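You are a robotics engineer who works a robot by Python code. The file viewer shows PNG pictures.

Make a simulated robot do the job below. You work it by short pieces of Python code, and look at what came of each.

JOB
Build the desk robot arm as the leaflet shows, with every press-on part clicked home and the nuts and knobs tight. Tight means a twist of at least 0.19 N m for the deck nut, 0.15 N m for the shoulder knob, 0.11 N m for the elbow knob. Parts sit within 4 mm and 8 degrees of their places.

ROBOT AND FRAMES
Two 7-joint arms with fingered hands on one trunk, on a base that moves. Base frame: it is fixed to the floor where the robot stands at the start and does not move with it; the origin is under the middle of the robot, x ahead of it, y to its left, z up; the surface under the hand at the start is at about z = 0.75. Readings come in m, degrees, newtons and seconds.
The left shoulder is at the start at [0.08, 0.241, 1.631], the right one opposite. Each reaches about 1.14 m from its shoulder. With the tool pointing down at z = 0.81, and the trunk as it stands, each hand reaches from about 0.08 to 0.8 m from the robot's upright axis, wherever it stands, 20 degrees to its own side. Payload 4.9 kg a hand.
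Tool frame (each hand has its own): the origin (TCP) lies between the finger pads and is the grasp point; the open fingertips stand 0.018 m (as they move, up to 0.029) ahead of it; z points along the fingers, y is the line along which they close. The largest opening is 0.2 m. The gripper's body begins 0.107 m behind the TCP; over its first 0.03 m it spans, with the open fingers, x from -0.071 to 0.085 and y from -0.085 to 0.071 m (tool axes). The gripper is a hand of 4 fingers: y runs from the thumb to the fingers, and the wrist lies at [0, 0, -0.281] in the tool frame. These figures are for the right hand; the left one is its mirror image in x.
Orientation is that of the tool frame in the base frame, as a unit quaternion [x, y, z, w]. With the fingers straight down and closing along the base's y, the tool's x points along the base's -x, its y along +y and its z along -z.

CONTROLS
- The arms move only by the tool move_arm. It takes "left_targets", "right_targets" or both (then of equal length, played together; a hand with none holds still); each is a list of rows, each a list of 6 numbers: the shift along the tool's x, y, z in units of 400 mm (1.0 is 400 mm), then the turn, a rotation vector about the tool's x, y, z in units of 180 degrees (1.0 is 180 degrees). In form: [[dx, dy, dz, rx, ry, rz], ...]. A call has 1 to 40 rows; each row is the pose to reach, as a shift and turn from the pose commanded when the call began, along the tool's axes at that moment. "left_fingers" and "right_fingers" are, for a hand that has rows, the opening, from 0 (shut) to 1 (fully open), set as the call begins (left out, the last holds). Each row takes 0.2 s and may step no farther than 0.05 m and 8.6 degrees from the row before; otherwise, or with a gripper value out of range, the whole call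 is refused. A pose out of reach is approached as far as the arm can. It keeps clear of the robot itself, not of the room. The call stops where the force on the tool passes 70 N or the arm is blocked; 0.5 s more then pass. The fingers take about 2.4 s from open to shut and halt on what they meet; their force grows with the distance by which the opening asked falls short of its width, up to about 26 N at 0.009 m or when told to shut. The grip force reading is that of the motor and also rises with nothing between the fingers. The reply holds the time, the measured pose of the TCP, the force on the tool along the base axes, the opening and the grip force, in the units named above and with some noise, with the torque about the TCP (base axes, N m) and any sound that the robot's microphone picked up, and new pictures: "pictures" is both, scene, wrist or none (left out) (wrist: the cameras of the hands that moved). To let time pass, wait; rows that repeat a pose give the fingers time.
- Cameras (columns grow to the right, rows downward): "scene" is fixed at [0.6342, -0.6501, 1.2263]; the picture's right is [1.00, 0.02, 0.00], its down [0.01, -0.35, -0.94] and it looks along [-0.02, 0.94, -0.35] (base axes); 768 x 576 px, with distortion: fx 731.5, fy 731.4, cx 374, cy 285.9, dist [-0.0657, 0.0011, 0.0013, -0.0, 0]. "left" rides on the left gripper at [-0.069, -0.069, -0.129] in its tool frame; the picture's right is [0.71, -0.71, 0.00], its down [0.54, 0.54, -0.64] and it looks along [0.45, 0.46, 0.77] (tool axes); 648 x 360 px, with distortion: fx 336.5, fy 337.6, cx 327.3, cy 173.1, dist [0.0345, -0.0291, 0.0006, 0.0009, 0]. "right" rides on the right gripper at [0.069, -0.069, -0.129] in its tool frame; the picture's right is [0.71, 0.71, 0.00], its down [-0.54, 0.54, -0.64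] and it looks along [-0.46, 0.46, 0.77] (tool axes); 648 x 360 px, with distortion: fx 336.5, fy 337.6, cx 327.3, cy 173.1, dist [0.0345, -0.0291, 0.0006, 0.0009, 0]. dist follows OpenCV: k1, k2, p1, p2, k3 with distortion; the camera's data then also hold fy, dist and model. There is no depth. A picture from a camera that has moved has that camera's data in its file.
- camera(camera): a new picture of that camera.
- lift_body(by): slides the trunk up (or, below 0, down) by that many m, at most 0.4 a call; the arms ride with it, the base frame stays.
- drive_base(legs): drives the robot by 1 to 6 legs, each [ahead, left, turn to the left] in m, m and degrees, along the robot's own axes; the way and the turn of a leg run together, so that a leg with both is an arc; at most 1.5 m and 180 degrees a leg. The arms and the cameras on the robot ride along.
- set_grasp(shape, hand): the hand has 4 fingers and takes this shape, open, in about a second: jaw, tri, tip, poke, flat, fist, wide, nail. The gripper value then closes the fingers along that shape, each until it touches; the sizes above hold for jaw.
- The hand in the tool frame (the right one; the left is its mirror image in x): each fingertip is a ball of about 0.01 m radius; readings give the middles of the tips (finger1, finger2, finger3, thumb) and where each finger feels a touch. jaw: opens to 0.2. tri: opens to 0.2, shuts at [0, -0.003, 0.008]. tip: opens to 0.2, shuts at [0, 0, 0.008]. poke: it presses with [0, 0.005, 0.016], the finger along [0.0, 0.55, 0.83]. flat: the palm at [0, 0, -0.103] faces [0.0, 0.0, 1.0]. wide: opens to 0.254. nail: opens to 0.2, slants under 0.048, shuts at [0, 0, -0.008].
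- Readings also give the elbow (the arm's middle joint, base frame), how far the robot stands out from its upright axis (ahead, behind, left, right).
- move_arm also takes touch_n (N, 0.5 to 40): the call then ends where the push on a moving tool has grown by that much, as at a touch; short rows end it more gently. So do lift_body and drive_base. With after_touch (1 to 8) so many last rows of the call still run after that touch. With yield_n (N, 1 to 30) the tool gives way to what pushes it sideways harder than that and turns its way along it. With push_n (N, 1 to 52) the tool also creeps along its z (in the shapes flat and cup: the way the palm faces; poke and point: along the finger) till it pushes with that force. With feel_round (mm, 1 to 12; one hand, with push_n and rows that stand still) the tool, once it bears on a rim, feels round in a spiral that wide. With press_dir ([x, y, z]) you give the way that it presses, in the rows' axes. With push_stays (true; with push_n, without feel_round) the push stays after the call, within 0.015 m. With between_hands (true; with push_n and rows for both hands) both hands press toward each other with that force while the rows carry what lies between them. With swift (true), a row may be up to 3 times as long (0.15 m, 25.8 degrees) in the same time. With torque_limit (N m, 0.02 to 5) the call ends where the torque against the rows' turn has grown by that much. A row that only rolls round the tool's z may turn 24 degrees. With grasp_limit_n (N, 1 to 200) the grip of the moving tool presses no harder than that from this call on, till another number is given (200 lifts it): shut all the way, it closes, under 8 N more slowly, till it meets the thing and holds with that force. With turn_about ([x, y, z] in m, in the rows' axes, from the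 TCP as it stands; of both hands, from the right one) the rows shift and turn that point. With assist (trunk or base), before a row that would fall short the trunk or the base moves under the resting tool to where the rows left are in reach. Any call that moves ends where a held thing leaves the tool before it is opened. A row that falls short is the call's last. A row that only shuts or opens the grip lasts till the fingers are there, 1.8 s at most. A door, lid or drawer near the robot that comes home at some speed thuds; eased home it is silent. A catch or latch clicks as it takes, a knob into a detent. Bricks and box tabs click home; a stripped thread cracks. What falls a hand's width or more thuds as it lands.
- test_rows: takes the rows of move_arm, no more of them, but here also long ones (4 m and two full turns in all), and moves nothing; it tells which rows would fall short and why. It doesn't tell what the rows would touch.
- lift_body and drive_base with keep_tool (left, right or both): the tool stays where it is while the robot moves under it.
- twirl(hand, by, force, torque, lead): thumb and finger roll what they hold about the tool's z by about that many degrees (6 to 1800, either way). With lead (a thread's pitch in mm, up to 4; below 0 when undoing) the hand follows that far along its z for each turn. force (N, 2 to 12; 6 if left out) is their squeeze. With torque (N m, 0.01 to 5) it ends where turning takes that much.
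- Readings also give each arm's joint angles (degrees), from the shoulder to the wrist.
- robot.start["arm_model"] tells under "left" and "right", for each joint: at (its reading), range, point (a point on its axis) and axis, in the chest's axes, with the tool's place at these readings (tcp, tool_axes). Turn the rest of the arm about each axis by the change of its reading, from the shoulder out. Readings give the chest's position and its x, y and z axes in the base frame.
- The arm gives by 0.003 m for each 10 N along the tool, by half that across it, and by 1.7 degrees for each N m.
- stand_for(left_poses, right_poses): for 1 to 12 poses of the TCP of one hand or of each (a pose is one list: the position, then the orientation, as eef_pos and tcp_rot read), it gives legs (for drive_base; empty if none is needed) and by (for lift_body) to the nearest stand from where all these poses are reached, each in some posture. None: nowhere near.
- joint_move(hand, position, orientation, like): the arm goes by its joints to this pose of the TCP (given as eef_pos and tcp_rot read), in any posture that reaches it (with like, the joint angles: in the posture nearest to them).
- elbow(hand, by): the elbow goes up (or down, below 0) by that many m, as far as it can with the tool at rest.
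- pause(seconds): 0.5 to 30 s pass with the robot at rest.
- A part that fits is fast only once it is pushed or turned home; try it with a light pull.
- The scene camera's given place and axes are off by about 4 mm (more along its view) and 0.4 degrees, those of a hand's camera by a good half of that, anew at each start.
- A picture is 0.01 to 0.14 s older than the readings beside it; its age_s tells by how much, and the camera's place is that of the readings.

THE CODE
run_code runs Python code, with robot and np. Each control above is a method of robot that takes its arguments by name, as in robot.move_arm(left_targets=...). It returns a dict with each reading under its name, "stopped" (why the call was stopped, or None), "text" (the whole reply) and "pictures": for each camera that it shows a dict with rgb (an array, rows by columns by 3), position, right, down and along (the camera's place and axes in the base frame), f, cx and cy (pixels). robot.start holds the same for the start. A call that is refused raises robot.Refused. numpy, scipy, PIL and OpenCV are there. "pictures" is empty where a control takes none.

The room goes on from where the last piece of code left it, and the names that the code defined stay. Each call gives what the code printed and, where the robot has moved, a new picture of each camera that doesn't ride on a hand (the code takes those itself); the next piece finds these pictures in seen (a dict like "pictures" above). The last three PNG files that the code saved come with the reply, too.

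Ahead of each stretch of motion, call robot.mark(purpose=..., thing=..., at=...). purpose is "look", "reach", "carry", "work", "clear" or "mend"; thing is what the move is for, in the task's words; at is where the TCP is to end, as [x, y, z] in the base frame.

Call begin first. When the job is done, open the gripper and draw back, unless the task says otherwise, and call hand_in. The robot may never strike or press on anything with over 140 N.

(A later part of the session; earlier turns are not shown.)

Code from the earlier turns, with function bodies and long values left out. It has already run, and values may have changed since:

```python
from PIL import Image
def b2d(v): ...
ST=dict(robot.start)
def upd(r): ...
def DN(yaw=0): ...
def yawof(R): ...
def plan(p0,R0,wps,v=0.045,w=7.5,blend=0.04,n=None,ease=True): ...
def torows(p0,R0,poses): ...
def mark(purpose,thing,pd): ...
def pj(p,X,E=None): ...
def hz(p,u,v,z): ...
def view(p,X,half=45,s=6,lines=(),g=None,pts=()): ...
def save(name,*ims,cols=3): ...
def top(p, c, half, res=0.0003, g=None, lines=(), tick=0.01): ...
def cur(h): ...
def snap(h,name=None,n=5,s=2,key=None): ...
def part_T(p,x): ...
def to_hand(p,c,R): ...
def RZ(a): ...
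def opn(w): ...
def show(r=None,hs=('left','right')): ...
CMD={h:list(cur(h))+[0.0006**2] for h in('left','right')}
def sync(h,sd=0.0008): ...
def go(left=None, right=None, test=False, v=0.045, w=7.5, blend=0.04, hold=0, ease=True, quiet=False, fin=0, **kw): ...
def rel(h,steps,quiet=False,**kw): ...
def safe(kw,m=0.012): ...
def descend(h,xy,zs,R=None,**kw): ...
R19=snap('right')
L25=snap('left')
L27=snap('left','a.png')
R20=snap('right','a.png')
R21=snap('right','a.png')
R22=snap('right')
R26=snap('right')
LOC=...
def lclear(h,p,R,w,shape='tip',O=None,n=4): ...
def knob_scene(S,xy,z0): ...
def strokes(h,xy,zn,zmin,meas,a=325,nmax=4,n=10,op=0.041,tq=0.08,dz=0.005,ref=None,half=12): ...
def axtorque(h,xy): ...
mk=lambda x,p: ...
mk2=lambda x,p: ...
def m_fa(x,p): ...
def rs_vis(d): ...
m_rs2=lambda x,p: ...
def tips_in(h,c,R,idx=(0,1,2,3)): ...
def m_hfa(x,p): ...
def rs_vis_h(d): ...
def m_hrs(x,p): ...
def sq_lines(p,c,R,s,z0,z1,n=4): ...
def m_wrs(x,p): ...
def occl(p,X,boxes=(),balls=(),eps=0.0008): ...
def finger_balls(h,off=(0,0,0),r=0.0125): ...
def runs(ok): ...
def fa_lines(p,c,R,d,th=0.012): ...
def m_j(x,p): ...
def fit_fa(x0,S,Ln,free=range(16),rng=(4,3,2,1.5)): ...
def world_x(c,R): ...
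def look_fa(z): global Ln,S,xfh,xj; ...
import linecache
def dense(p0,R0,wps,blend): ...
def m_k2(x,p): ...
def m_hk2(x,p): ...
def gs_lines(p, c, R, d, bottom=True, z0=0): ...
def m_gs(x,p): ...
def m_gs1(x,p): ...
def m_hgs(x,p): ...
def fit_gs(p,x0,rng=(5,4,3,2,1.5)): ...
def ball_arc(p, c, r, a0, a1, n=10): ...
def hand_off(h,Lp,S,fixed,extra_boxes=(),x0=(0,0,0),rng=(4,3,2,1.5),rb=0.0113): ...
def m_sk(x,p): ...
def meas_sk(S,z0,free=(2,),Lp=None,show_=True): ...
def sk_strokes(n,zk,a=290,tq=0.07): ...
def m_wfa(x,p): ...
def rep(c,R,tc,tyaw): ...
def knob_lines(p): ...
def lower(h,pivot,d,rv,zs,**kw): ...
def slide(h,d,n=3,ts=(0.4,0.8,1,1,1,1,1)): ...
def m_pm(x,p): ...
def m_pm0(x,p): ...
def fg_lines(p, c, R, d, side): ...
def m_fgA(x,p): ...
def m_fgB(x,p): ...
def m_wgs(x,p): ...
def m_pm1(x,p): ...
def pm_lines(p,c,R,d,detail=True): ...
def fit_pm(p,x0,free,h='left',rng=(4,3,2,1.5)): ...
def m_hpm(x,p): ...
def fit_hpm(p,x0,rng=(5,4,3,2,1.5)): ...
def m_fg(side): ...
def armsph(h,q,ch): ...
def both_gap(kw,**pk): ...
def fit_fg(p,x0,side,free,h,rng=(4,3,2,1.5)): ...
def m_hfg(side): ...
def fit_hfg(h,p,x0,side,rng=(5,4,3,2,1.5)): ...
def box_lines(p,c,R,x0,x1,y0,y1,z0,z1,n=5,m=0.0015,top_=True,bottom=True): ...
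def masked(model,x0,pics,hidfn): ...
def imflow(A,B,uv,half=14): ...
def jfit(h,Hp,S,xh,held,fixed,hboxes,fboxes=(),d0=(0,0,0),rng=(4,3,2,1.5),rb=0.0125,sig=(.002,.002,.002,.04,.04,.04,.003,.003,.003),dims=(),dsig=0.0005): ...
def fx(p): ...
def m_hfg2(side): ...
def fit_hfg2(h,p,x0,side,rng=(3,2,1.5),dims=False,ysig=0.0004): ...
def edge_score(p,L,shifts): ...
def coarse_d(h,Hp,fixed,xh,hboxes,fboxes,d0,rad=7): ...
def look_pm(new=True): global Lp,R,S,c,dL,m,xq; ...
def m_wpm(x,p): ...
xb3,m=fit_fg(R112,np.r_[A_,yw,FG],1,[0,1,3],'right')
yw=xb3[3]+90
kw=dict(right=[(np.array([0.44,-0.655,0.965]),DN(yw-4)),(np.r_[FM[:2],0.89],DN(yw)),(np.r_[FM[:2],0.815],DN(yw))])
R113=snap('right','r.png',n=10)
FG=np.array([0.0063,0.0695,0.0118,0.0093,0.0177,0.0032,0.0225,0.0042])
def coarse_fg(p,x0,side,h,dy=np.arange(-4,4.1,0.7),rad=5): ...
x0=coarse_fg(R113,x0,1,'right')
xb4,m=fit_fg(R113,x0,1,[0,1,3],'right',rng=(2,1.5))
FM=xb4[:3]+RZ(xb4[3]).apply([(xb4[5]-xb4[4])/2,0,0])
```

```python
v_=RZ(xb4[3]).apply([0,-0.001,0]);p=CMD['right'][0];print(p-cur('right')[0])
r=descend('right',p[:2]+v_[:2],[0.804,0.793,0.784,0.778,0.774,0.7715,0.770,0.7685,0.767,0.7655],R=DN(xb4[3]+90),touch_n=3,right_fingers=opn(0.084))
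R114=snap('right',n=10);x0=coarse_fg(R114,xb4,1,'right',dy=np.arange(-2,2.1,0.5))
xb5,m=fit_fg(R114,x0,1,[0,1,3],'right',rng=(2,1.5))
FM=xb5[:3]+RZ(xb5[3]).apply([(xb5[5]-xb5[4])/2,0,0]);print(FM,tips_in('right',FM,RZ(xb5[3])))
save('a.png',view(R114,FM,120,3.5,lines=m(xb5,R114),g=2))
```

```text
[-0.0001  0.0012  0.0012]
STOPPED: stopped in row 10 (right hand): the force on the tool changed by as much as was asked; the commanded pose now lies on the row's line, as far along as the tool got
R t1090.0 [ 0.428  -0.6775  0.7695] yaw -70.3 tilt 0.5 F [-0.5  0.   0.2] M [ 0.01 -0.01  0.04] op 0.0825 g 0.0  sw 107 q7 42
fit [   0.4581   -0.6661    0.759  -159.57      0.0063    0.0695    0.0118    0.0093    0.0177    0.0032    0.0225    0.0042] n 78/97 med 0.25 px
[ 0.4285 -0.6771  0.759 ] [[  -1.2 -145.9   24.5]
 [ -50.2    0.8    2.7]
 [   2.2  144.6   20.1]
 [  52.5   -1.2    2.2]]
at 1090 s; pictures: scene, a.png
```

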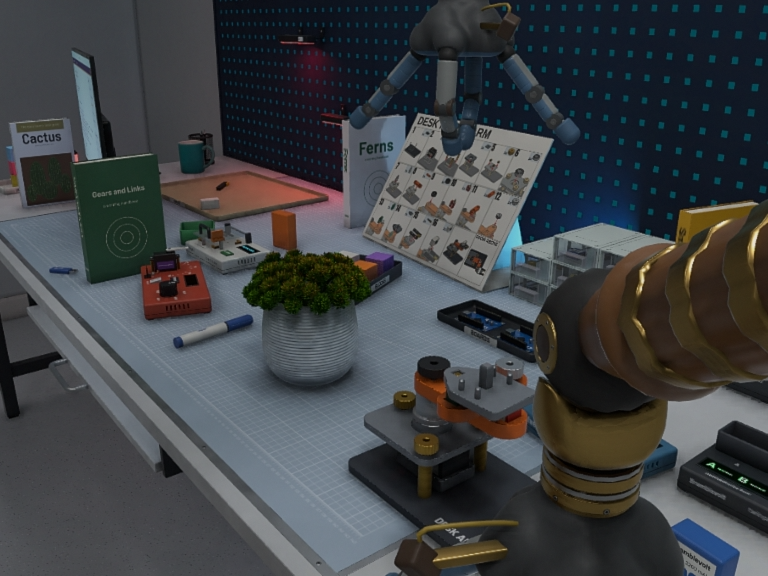

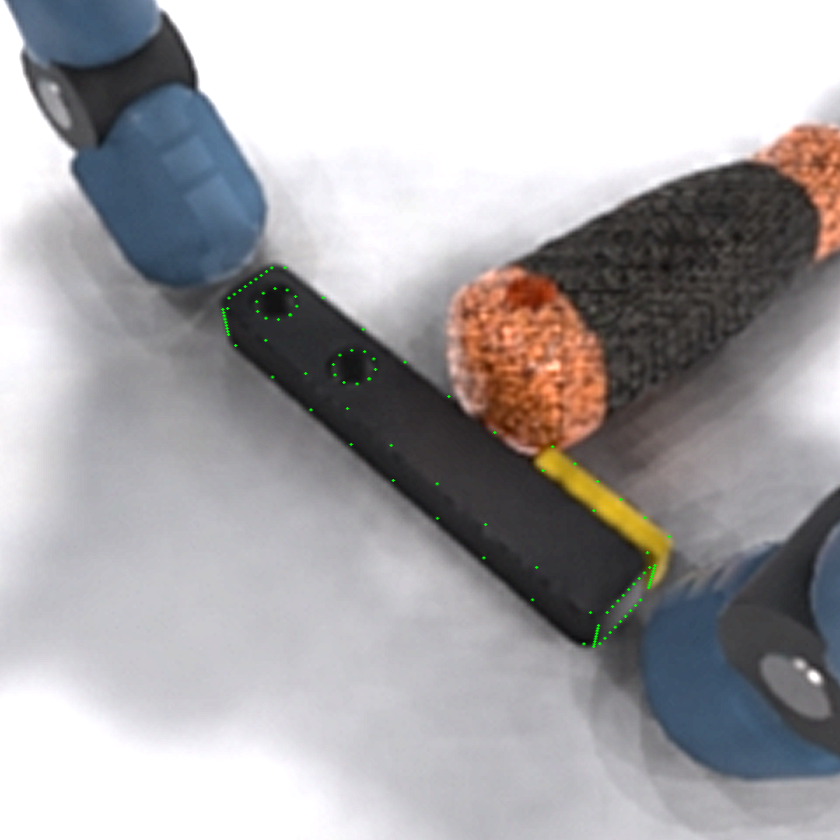

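```python
r=upd(robot.move_arm(right_targets=[[0]*6]*2,push_n=10));show(r,('right',))
r=upd(robot.move_arm(right_targets=[[0]*6]*3,right_fingers=0.0,grasp_limit_n=16,push_n=10));show(r,('right',));print(ST['right_fingertips'])
sync('right');CMD['right'][0]=CMD['right'][0]-b2d(ST['right_force'])*[.00015,.00015,.0003]
R115=snap('right',n=6)
save('a.png',view(R115,FM,120,3.5,g=2))
```

```text
R t1090.9 [ 0.4266 -0.6764  0.7682] yaw -70.2 tilt 0.2 F [-0.5 -0.4  7.8] M [-0.04  0.15  0.02] op 0.085 g 0.1 touch - (-2.5,50.6,19.3) - (-2.0,-55.2,18.7) sw 107 q7 41
R t1092.0 [ 0.4268 -0.6765  0.768 ] yaw -70.3 tilt 0.2 F [-1.3 -0.1 11. ] M [-0.08  0.19 -0.04] op 0.0745 g 15.9 touch - (-0.3,40.9,12.6) - (-0.3,-45.0,14.9) sw 107 q7 41
[[0.1448, -0.0006, -0.0123], [-0.0003, 0.0464, 0.0079], [-0.1422, -0.0004, -0.0094], [0.0, -0.0457, 0.0082]]
at 1092 s; pictures: scene, a.png
```

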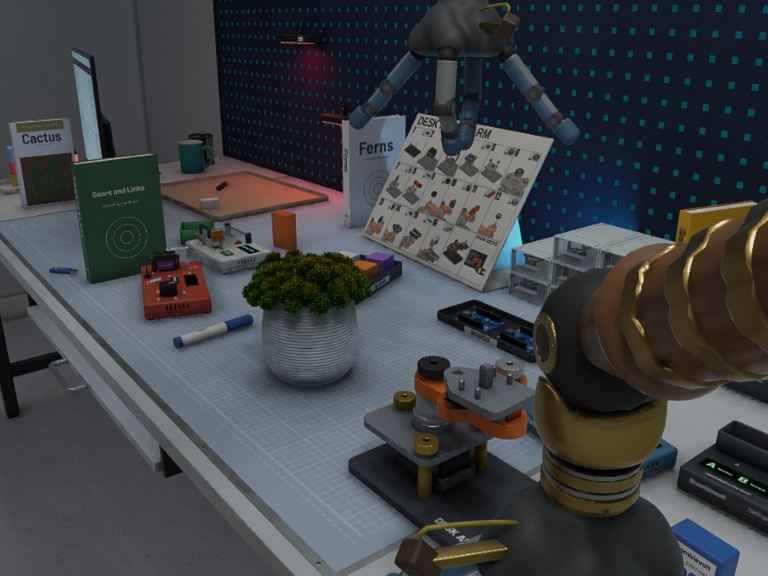

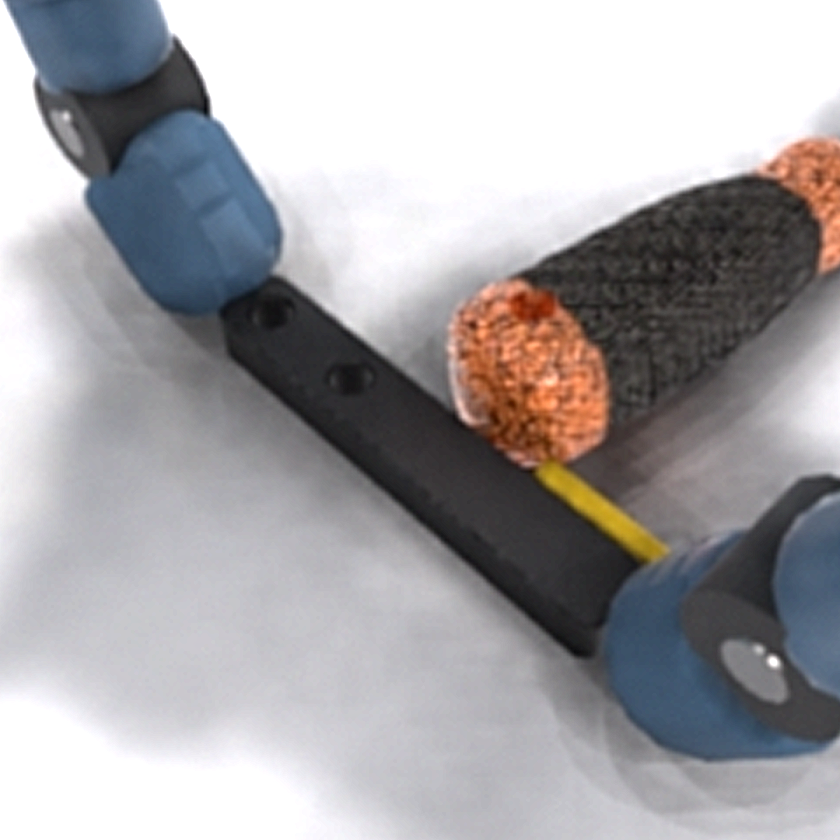

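```python
mark('carry','black gripper finger onto the front pair of pins',[0.469,-0.554,0.954])
v_=RZ(xb5[3]).apply([0,-1,0])
r=rel('right',[np.r_[a*v_[:2],z] for a,z in((0,0.003),(0.002,0.007),(0.005,0.013),(0.008,0.021),(0.009,0.03))]);print(ST['right_fingertips'])
R116=snap('right',n=10)
x0=np.r_[to_hand(R115,xb5[:3],RZ(xb5[3])),FG];x0[:3]=[0,0.0316,0.009]
xf_,m=fit_hfg2('right',R116,x0,1,rng=(5,4,3,2,1.5),ysig=0.001);c,R=part_T(R116,xf_)
save('a.png',view(R116,c+R.apply([0.03,0,0]),120,3.5,g=2,lines=m(xf_,R116)))
```

```text
STOPPED: stopped in row 5 (right hand): the held thing left the tool; the commanded pose is now the measured one
R t1093.5 [ 0.4239 -0.671   0.7827] yaw -70.3 tilt 0.4 F [-0.1  0.1 -0.2] M [-0.02  0.04 -0.02] op 0.0473 g 0.0  sw 106 q7 42
[[0.1442, 0.0001, -0.0119], [-0.0003, 0.032, 0.0074], [-0.1435, -0.0002, -0.0114], [0.0001, -0.0338, 0.0081]]
in hand [ 0.1 31.7  8.4] ypr [-88.6   0.3   4.6] [ 6.3 69.5 11.8  9.3 17.7  3.2 22.5  4.2]
at 1095 s; pictures: scene, a.png
```

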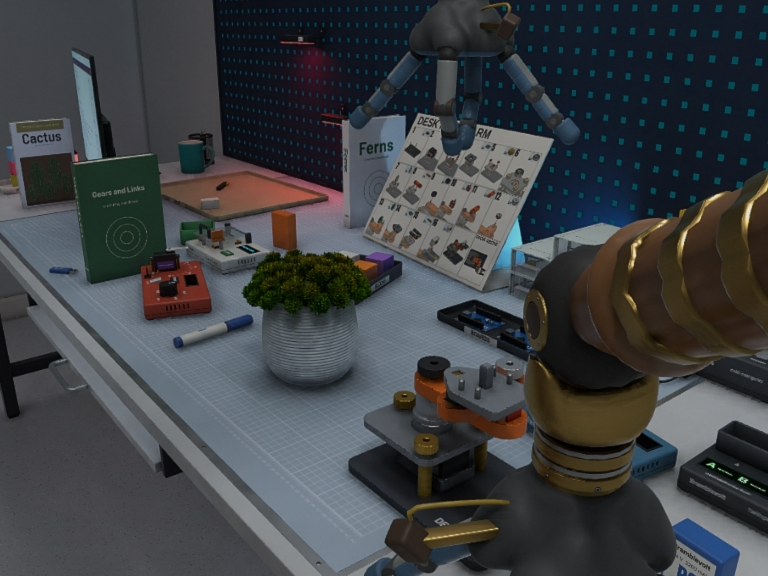

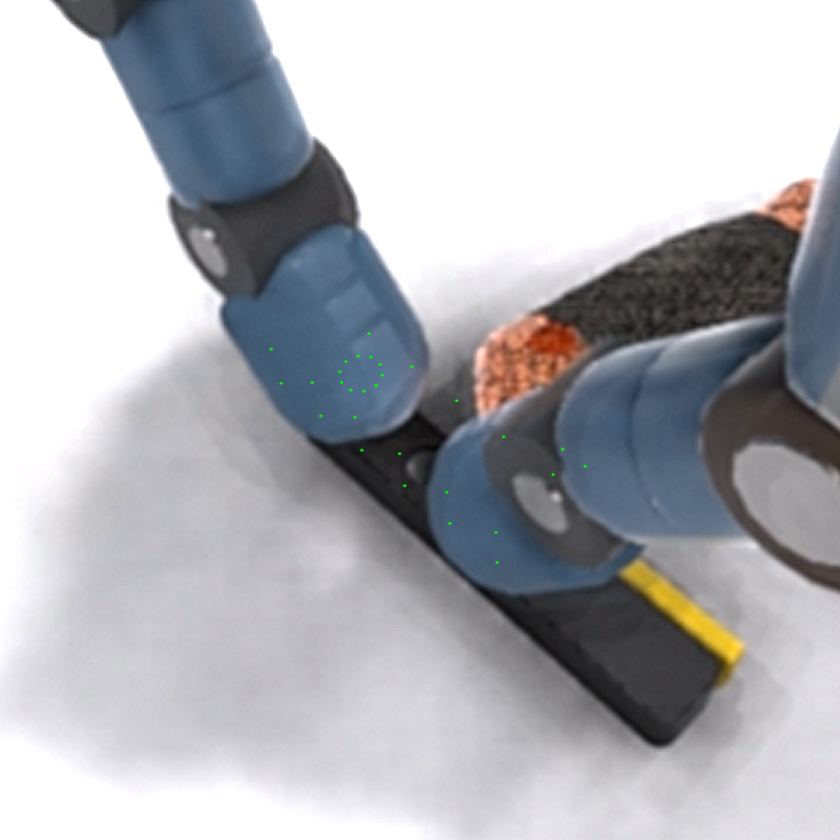

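```python
allsrc={k:''.join(linecache.getlines(k)) for k in list(linecache.cache) if k.startswith('code')}
ks=[k for k in sorted(allsrc,key=lambda s:int(s[4:])) if 'nail' in allsrc[k] and int(k[4:])<340];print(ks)
cand=[]
for k,v in list(globals().items()):
    if isinstance(v,dict) and 'tips' in v and 'rgb' in v and np.array(v['tips'])[1,2]<0.002: cand.append(k);print(k,v['t'],np.round(np.array(v['tips'])*1e3,1).tolist())
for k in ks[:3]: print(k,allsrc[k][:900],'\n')
```

```text
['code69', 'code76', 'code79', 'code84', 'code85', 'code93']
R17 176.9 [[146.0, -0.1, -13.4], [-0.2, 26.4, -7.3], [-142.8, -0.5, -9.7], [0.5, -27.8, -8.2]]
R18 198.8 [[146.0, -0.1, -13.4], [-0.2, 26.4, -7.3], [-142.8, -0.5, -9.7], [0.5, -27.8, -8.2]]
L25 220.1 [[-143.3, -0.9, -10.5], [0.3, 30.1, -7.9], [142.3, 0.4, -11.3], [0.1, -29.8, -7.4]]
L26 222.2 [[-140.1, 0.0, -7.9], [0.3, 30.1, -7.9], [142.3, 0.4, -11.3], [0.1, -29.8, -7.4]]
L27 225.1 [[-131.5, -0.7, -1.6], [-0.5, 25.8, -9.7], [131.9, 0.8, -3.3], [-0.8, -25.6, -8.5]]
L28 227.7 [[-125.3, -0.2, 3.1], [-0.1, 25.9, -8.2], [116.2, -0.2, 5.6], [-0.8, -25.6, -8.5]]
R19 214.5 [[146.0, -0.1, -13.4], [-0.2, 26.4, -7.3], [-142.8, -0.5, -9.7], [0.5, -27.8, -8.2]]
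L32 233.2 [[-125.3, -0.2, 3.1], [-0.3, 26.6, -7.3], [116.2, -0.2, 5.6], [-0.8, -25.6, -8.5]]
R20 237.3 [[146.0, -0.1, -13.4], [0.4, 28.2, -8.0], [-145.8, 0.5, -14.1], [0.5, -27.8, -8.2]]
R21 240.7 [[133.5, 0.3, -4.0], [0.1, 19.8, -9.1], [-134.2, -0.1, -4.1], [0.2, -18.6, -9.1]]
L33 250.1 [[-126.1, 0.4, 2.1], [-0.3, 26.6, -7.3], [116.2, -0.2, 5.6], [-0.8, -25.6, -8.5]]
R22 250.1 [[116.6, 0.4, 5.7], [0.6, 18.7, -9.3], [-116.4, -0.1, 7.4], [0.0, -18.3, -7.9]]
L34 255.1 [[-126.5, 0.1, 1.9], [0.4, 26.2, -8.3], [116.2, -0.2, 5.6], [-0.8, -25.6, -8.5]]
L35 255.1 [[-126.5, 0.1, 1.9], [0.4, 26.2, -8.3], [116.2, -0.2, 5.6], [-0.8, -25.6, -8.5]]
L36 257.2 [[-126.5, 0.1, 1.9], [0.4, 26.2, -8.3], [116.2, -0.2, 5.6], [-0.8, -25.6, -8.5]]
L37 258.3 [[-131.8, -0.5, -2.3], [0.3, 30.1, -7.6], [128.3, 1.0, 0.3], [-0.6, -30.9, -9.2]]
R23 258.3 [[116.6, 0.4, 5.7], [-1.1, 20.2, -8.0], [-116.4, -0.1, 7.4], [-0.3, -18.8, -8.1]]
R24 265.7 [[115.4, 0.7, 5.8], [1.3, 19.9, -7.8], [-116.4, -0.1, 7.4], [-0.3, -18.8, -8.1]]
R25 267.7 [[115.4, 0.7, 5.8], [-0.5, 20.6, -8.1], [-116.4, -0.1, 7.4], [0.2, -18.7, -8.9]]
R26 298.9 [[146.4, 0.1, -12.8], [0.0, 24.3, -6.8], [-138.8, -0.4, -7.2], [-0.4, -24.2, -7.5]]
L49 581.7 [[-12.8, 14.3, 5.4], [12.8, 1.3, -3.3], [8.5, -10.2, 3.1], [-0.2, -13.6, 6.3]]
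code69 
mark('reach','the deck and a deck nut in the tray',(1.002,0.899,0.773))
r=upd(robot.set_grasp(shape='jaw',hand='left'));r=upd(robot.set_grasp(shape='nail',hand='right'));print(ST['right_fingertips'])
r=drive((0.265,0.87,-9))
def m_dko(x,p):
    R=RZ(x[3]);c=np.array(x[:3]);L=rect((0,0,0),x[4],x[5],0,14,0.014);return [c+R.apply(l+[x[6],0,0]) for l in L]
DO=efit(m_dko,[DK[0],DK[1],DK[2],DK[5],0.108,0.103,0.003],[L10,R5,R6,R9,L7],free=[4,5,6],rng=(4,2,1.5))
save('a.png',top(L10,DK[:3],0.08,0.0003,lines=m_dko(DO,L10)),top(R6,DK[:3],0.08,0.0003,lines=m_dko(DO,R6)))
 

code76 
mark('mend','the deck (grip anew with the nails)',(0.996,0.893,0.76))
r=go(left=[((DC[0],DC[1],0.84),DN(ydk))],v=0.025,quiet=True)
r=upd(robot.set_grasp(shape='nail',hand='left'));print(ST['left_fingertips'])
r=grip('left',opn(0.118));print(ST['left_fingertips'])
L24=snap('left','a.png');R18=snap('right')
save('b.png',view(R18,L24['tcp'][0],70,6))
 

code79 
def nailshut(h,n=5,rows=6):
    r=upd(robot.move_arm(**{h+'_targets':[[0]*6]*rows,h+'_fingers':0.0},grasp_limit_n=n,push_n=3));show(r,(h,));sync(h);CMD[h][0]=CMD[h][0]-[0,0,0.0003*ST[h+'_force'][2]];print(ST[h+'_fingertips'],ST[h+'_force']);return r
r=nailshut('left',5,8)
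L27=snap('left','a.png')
at 1095 s; pictures: none, as the robot has not moved
```

```python
ims=[view(p,p['tcp'][0],120,2.6,g=2) for p in (R20,R21,R22,R26,L27)]
ims.append(view(R19,L25['tcp'][0],60,5.2))
save('a.png',*ims)
for k in ['code84','code85','code93']: print(k,allsrc[k][:1200],'\n')
```

```text
code84 
mark('mend','the deck (grip anew with the nails)',(0.977,0.867,0.758))
sync('left');CMD['left'][0]=CMD['left'][0]-[0,0,0.0045]
r=go(left=[((0.992,0.885,0.85),DN(-40))],v=0.012,hold=2,left_fingers=opn(0.13))
L31=snap('left','a.png',key='L31');R19=snap('right')
d1=efit(m_dk,d1,[raw(L31)],free=[0,1,5],rng=(5,3,2,1.5))
save('b.png',top(L31,(0.98,0.95,0.765),0.22,0.0006,tick=0.025),top(R19,(0.98,0.95,0.765),0.22,0.0006,tick=0.025))
 

code85 
r=upd(robot.set_grasp(shape='nail',hand='left'))
az=d1[5]+180+1.5;Gd=d1[:3]+U(az)*0.032
r=go(left=[((Gd[0],Gd[1],0.81),DN(az-90)),((Gd[0],Gd[1],0.775),DN(az-90))],v=0.008,hold=3,left_fingers=opn(0.041));print(ST['left_fingertips'])
L25=snap('left');d2=efit(m_dk,d1,[L25],free=[0,1,5],rng=(3,2,1.5))
Gd=d2[:3]+U(az)*0.032;print(Gd)
r=descend('left',Gd,ramp(0.775,0.751,0.0025),touch_n=4);print(ST['left_fingertips'])
L26=snap('left','a.png')
 

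code93 for fn in [go,rel,descend,ramp,push,grip,up,trav,safe,drive,sync,cur,show,upd,mark,opn,nailshut]:
    try: print(inspect.getsource(fn))
    except Exception as e: print(fn.__name__, inspect.signature(fn), e)
at 1095 s; pictures: a.png
```

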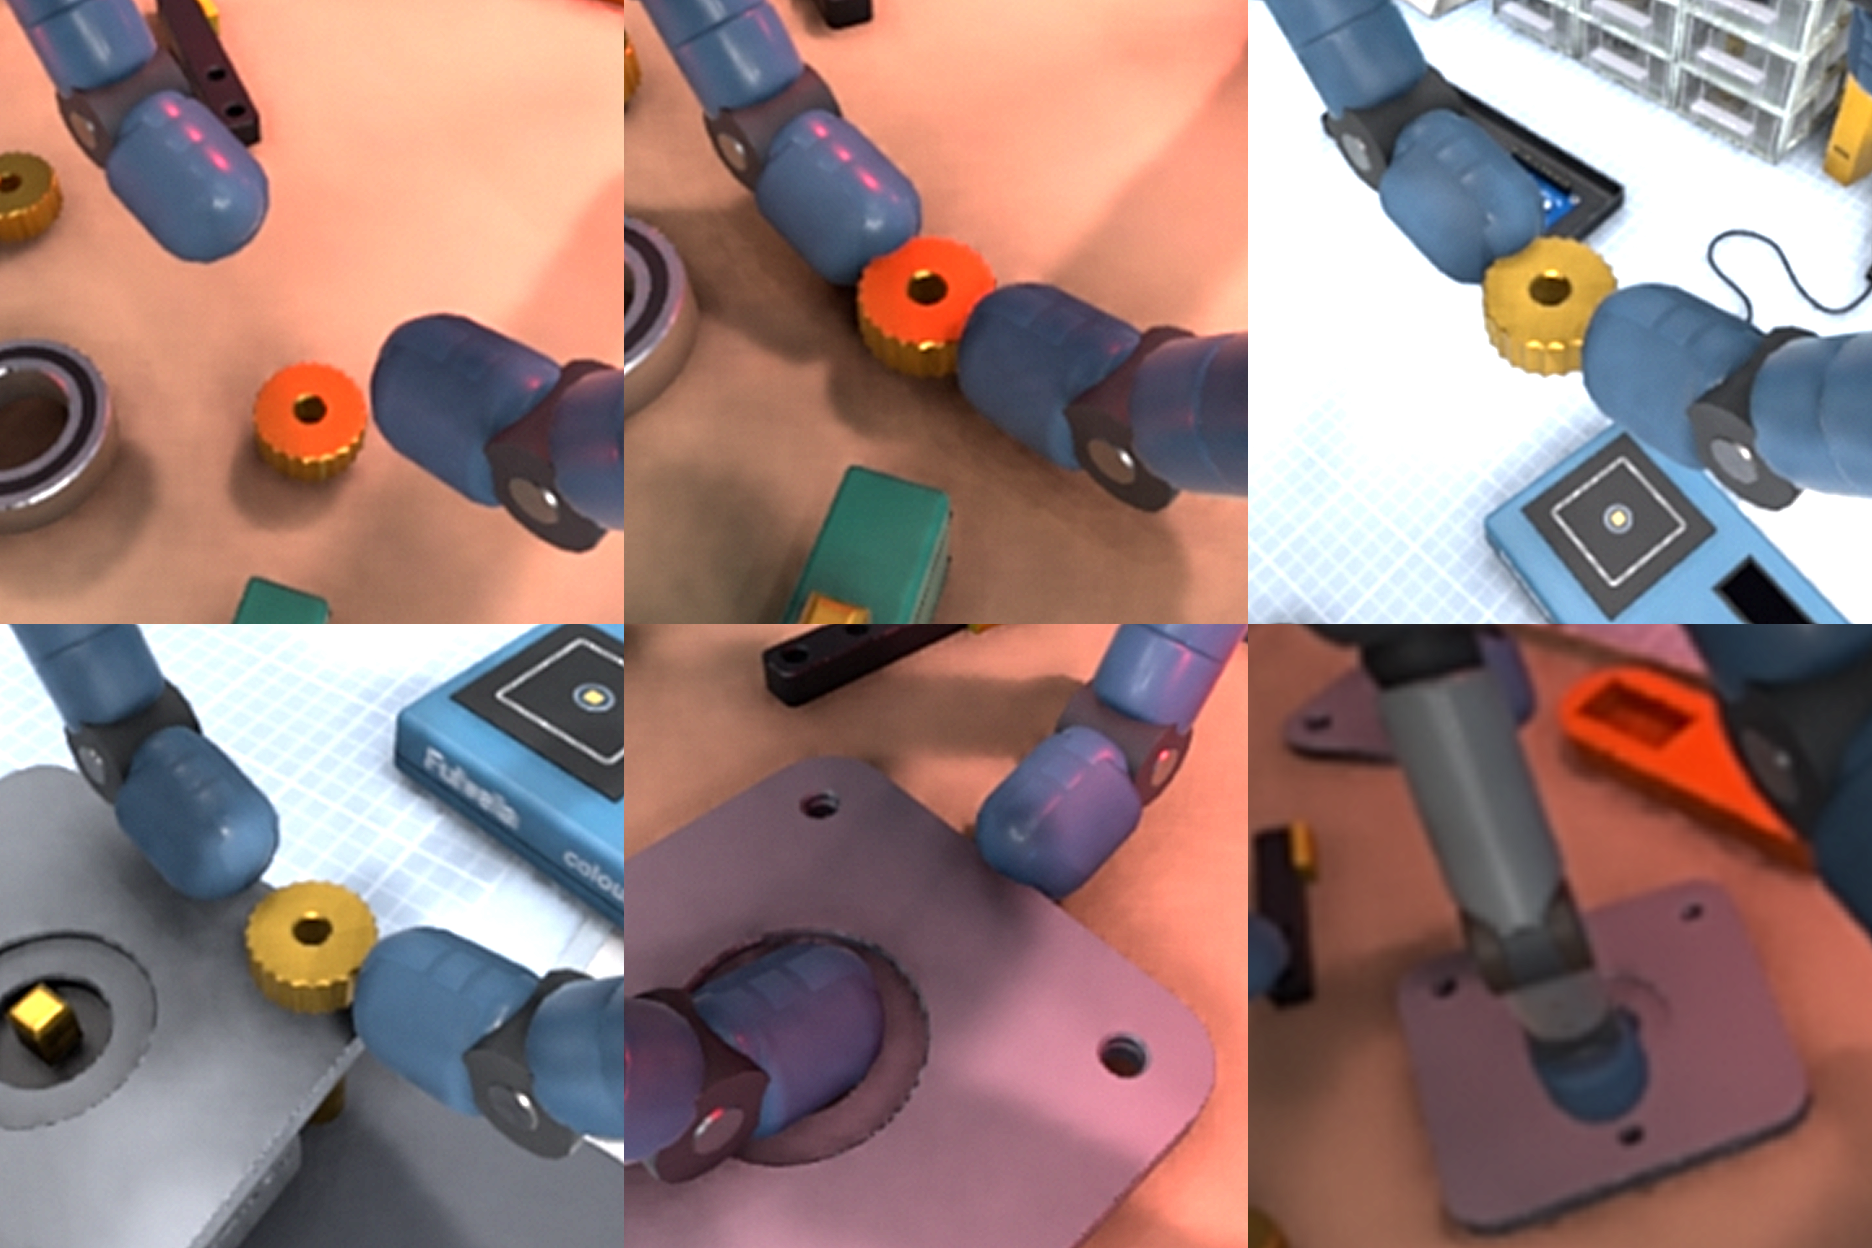

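```python
R116=snap('right',n=10);ST['right_fingertips']=[[0.1442,0,-0.012],[0,0.0095,0.008],[-0.1435,0,-0.0114],[0,-0.0095,0.008]]
x0=xb5.copy();x0[:2]+=0.004*v_[:2]
x0=coarse_fg(R116,x0,1,'right',dy=np.arange(-5,5.1,0.7),rad=9)
xb6,m=fit_fg(R116,x0,1,[0,1,3],'right',rng=(2,1.5))
FM=xb6[:3]+RZ(xb6[3]).apply([(xb6[5]-xb6[4])/2,0,0]);print(FM,tips_in('right',FM,RZ(xb6[3])))
save('a.png',view(R116,FM,120,3.5,lines=m(xb6,R116),g=2),top(R116,(0.42,-0.68,0.759),0.07,0.00017))
FT=np.array([0.400,-0.646])
for t_ in np.linspace(0,1,5):
    q=FM[:2]+(FT-FM[:2])*min(1,t_*1.3);yy=xb6[3]+90+72*t_;print(q.round(3),round(yy),lclear('right',np.r_[q,0.7785],DN(yy),0.03,n=4))
```

```text
fit [   0.4558   -0.6626    0.759  -162.7991    0.0063    0.0695    0.0118    0.0093    0.0177    0.0032    0.0225    0.0042] n 33/50 med 0.35 px
[ 0.4256 -0.672   0.759 ] [[   7.7 -145.4   36.5]
 [  -8.2   -1.9   15.8]
 [  -5.   142.    34.4]
 [  10.8   -1.    15.7]]
[ 0.426 -0.672] -73 [('sd', 1), ('desk', 9), ('sd2', 20), ('palm', 77)]
[ 0.417 -0.664] -55 [('sd', 6), ('desk', 9), ('sd2', 46), ('stack', 58)]
[ 0.409 -0.655] -37 [('desk', 9), ('sd', 10), ('blue', 50), ('stack', 50)]
[ 0.401 -0.647] -19 [('desk', 9), ('sd', 11), ('blue', 26), ('palm', 59)]
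[ 0.4   -0.646] -1 [('sd', 3), ('desk', 9), ('blue', 23), ('palm', 67)]
at 1095 s; pictures: a.png
```

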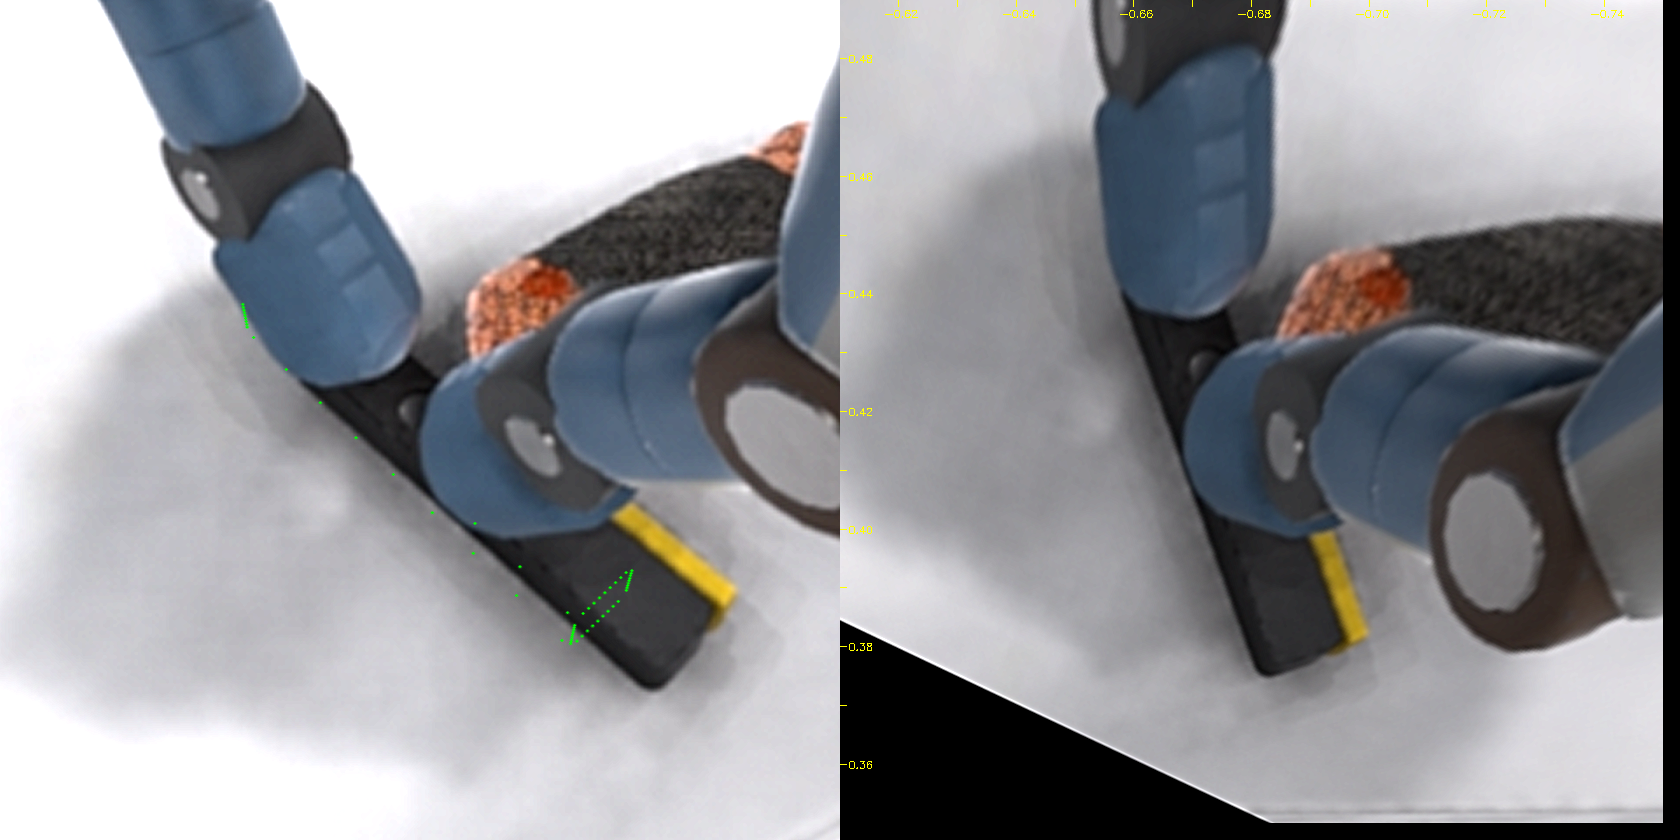

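```python
x0=xb6.copy();x0[:3]+=RZ(xb6[3]).apply([0.0135,0.002,0]);x0[3]=-162
x0=coarse_fg(R116,x0,1,'right',dy=np.arange(-5,5.1,0.7),rad=6)
xb6,m=fit_fg(R116,x0,1,[0,1,3],'right',rng=(2,1.5))
FM=xb6[:3]+RZ(xb6[3]).apply([(xb6[5]-xb6[4])/2,0,0]);print(FM,tips_in('right',FM,RZ(xb6[3])))
save('a.png',view(R116,FM,120,3.5,lines=m(xb6,R116),g=2))
```

```text
fit [   0.4435   -0.666     0.759  -159.2799    0.0063    0.0695    0.0118    0.0093    0.0177    0.0032    0.0225    0.0042] n 43/55 med 0.53 px
[ 0.414  -0.6772  0.759 ] [[ -13.9 -146.4   36.5]
 [ -21.    -2.2   15.8]
 [  -9.   141.2   34.4]
 [  -2.    -2.5   15.7]]
at 1095 s; pictures: a.png
```

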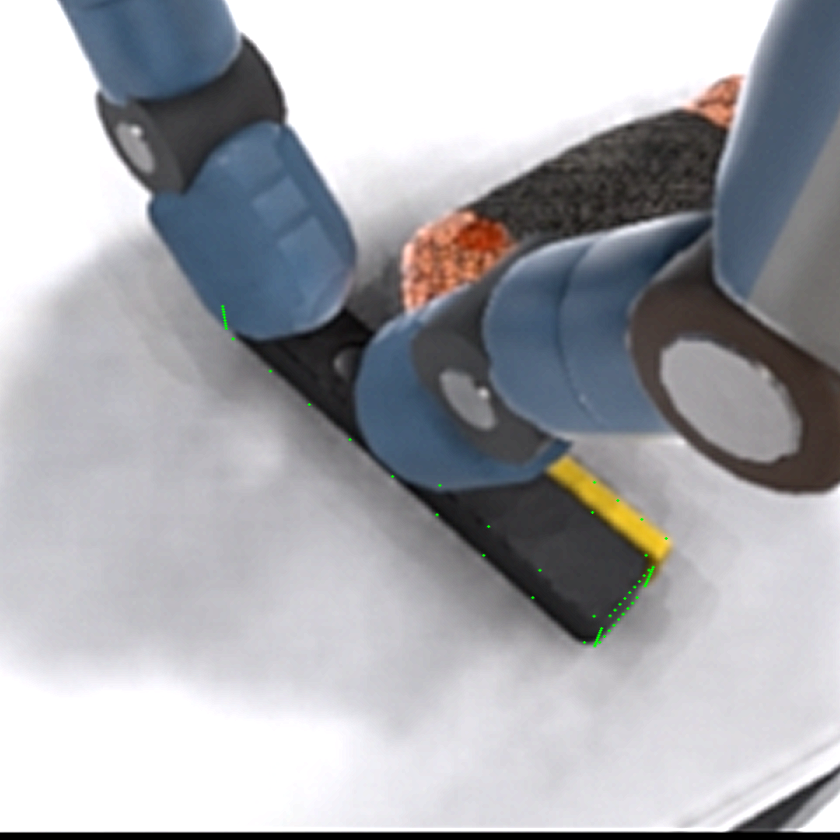

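```python
mark('mend','slide the black gripper finger clear of the screwdriver',[0.402,-0.638,0.778])
q=FM+RZ(xb6[3]).apply([0,-0.001,0]);p=CMD['right'][0];e=p-cur('right')[0]
r=descend('right',q[:2]+e[:2],[0.7835,0.7835,0.782,0.7805,0.779,0.7775,0.776,0.7745],R=DN(xb6[3]+90),touch_n=2,right_fingers=opn(0.016))
R117=snap('right',n=6);print(tips_in('right',FM,RZ(xb6[3])))
save('a.png',view(R117,FM,120,3.5,g=2,lines=fg_lines(R117,xb6[:3],RZ(xb6[3]),FG,1)))
```

```text
STOPPED: stopped in row 7 (right hand): the force on the tool changed by as much as was asked; the commanded pose now lies on the row's line, as far along as the tool got
R t1097.0 [ 0.4143 -0.6771  0.7789] yaw -69.4 tilt 0.2 F [ 0.2 -0.3  0. ] M [-0.03 -0.02  0.01] op 0.0158 g 0.1  sw 107 q7 42
[[  -0.1 -146.6   33.6]
 [ -18.2    0.1   11.6]
 [  -0.3  146.4   32.1]
 [  17.6   -0.2   12. ]]
at 1097 s; pictures: scene, a.png
```

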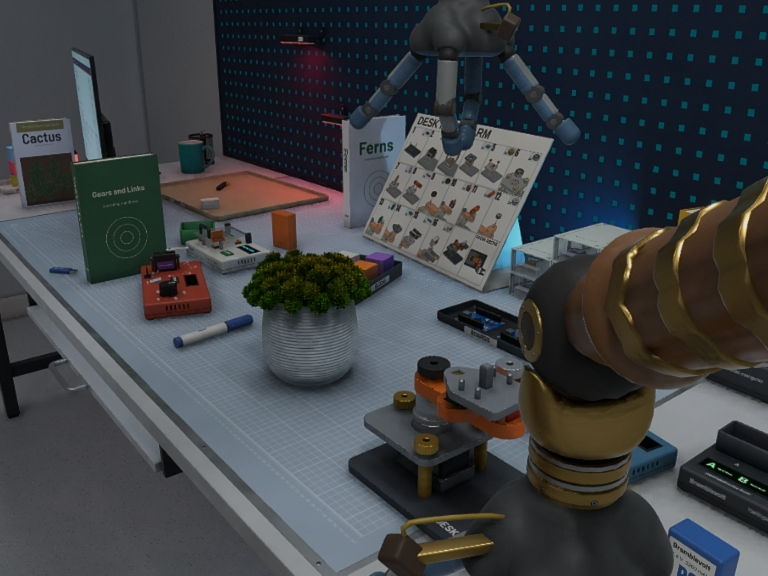

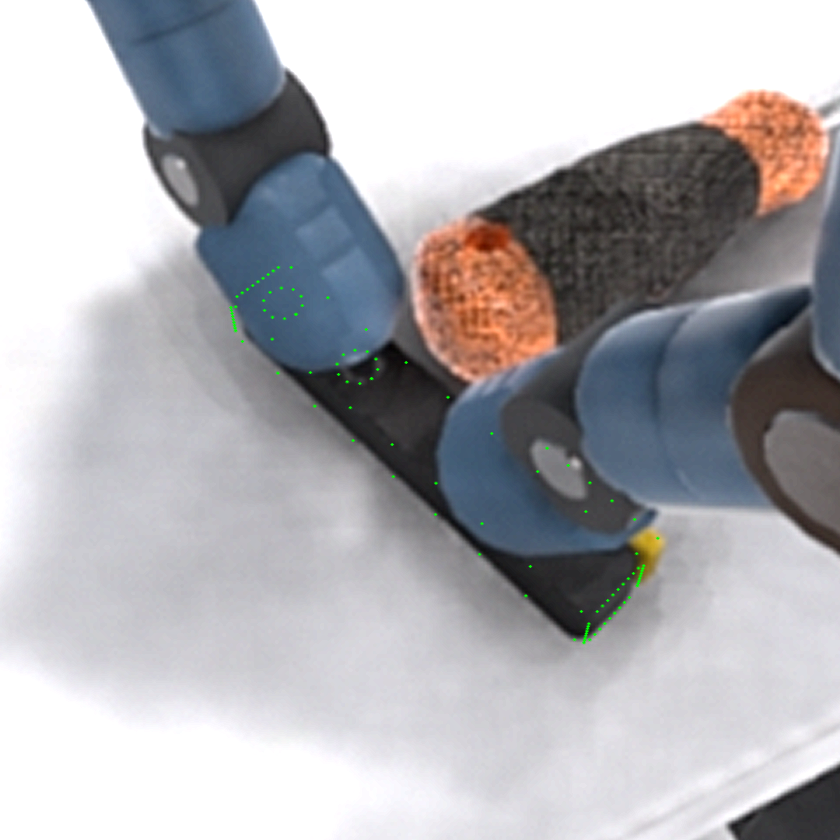

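```python
def dragto(h,pts,n):
    p,R=CMD[h][:2];poses=[(p+np.array([a,b,0]),RZ(y)*R) for a,b,y in pts]
    r=upd(robot.move_arm(**{h+'_targets':torows(p,R,poses)},push_n=n));show(r,(h,));z=cur(h)[0][2]-0.0003*ST[h+'_force'][2];CMD[h][0]=np.r_[poses[-1][0][:2],z];CMD[h][1]=poses[-1][1];return r
r=dragto('right',[(0,0,0),(0,0,0),(-0.0004,0.002,1),(-0.001,0.005,3),(-0.002,0.009,6),(-0.003,0.012,8)],2)
R118=snap('right',n=6);pt,Rt=R118['tcp']
xin=to_hand(R117,xb6[:3],RZ(xb6[3]));c,R=part_T(R118,xin)
save('a.png',view(R118,pt-[0,0,0.02],120,3.5,g=2,lines=fg_lines(R118,c,R,FG,1)))
```

```text
R t1098.7 [ 0.4115 -0.6634  0.7789] yaw -61.3 tilt 0.1 F [-0.4  0.   1.9] M [-0.03 -0.   -0.03] op 0.0158 g 0.1 touch - (-2.9,15.4,18.8) - (-1.1,-19.4,18.5) sw 108 q7 37
at 1099 s; pictures: scene, a.png
```

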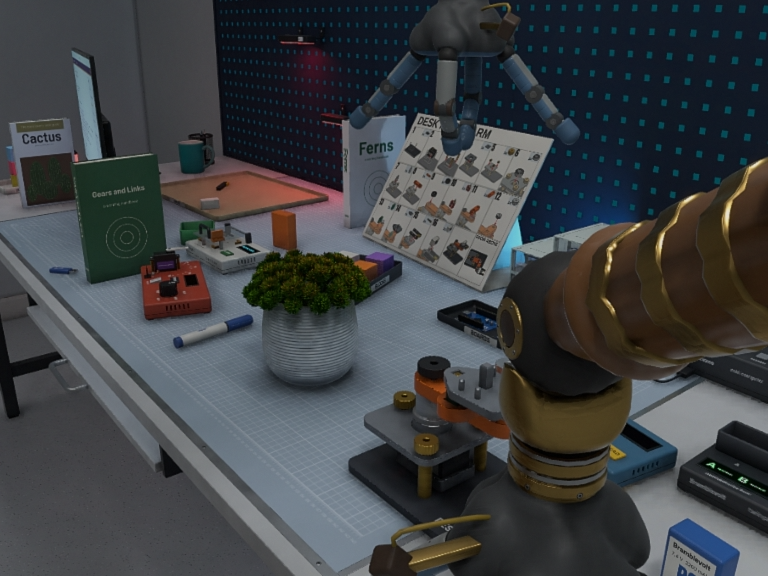

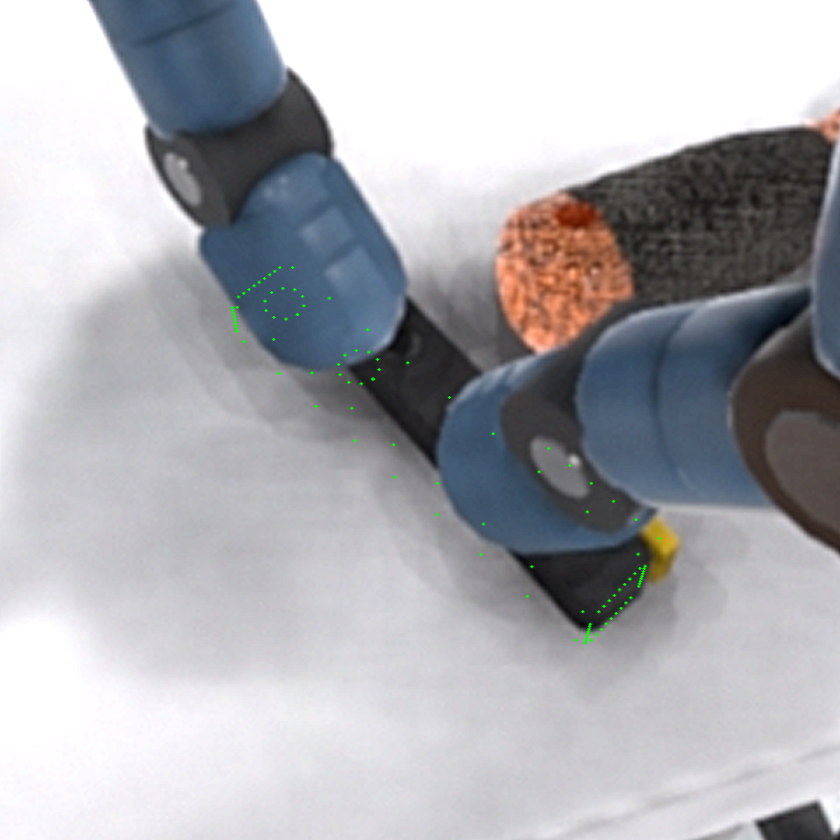

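```python
import inspect
print(cur('right')[0], cur('right')[1].as_euler('xyz',degrees=True), ST['right_fingertips'], ST['right_force'])
p=snap('right','a.png',key='R119')
S=snap('scene')
im=view(S,(0.42,-0.66,0.76),half=90,s=5);Image.fromarray(im).save('b.png')
L=fg_lines(p,xb6[:3],RZ(xb6[3]),xb6[4:12],1)
Image.fromarray(top(p,(0.42,-0.665,0.759),0.07,res=0.0002,lines=L)).save('c.png')
```

```text
[ 0.4115 -0.6634  0.7789] [179.9571  -0.0416 118.7465] [[0.1466, -0.0006, -0.0136], [-0.0001, 0.0179, 0.0082], [-0.1464, 0.0003, -0.0123], [0.0001, -0.0165, 0.0086]] [-0.3, -0.2, 1.9]
at 1099 s; pictures: a.png, b.png, c.png
```

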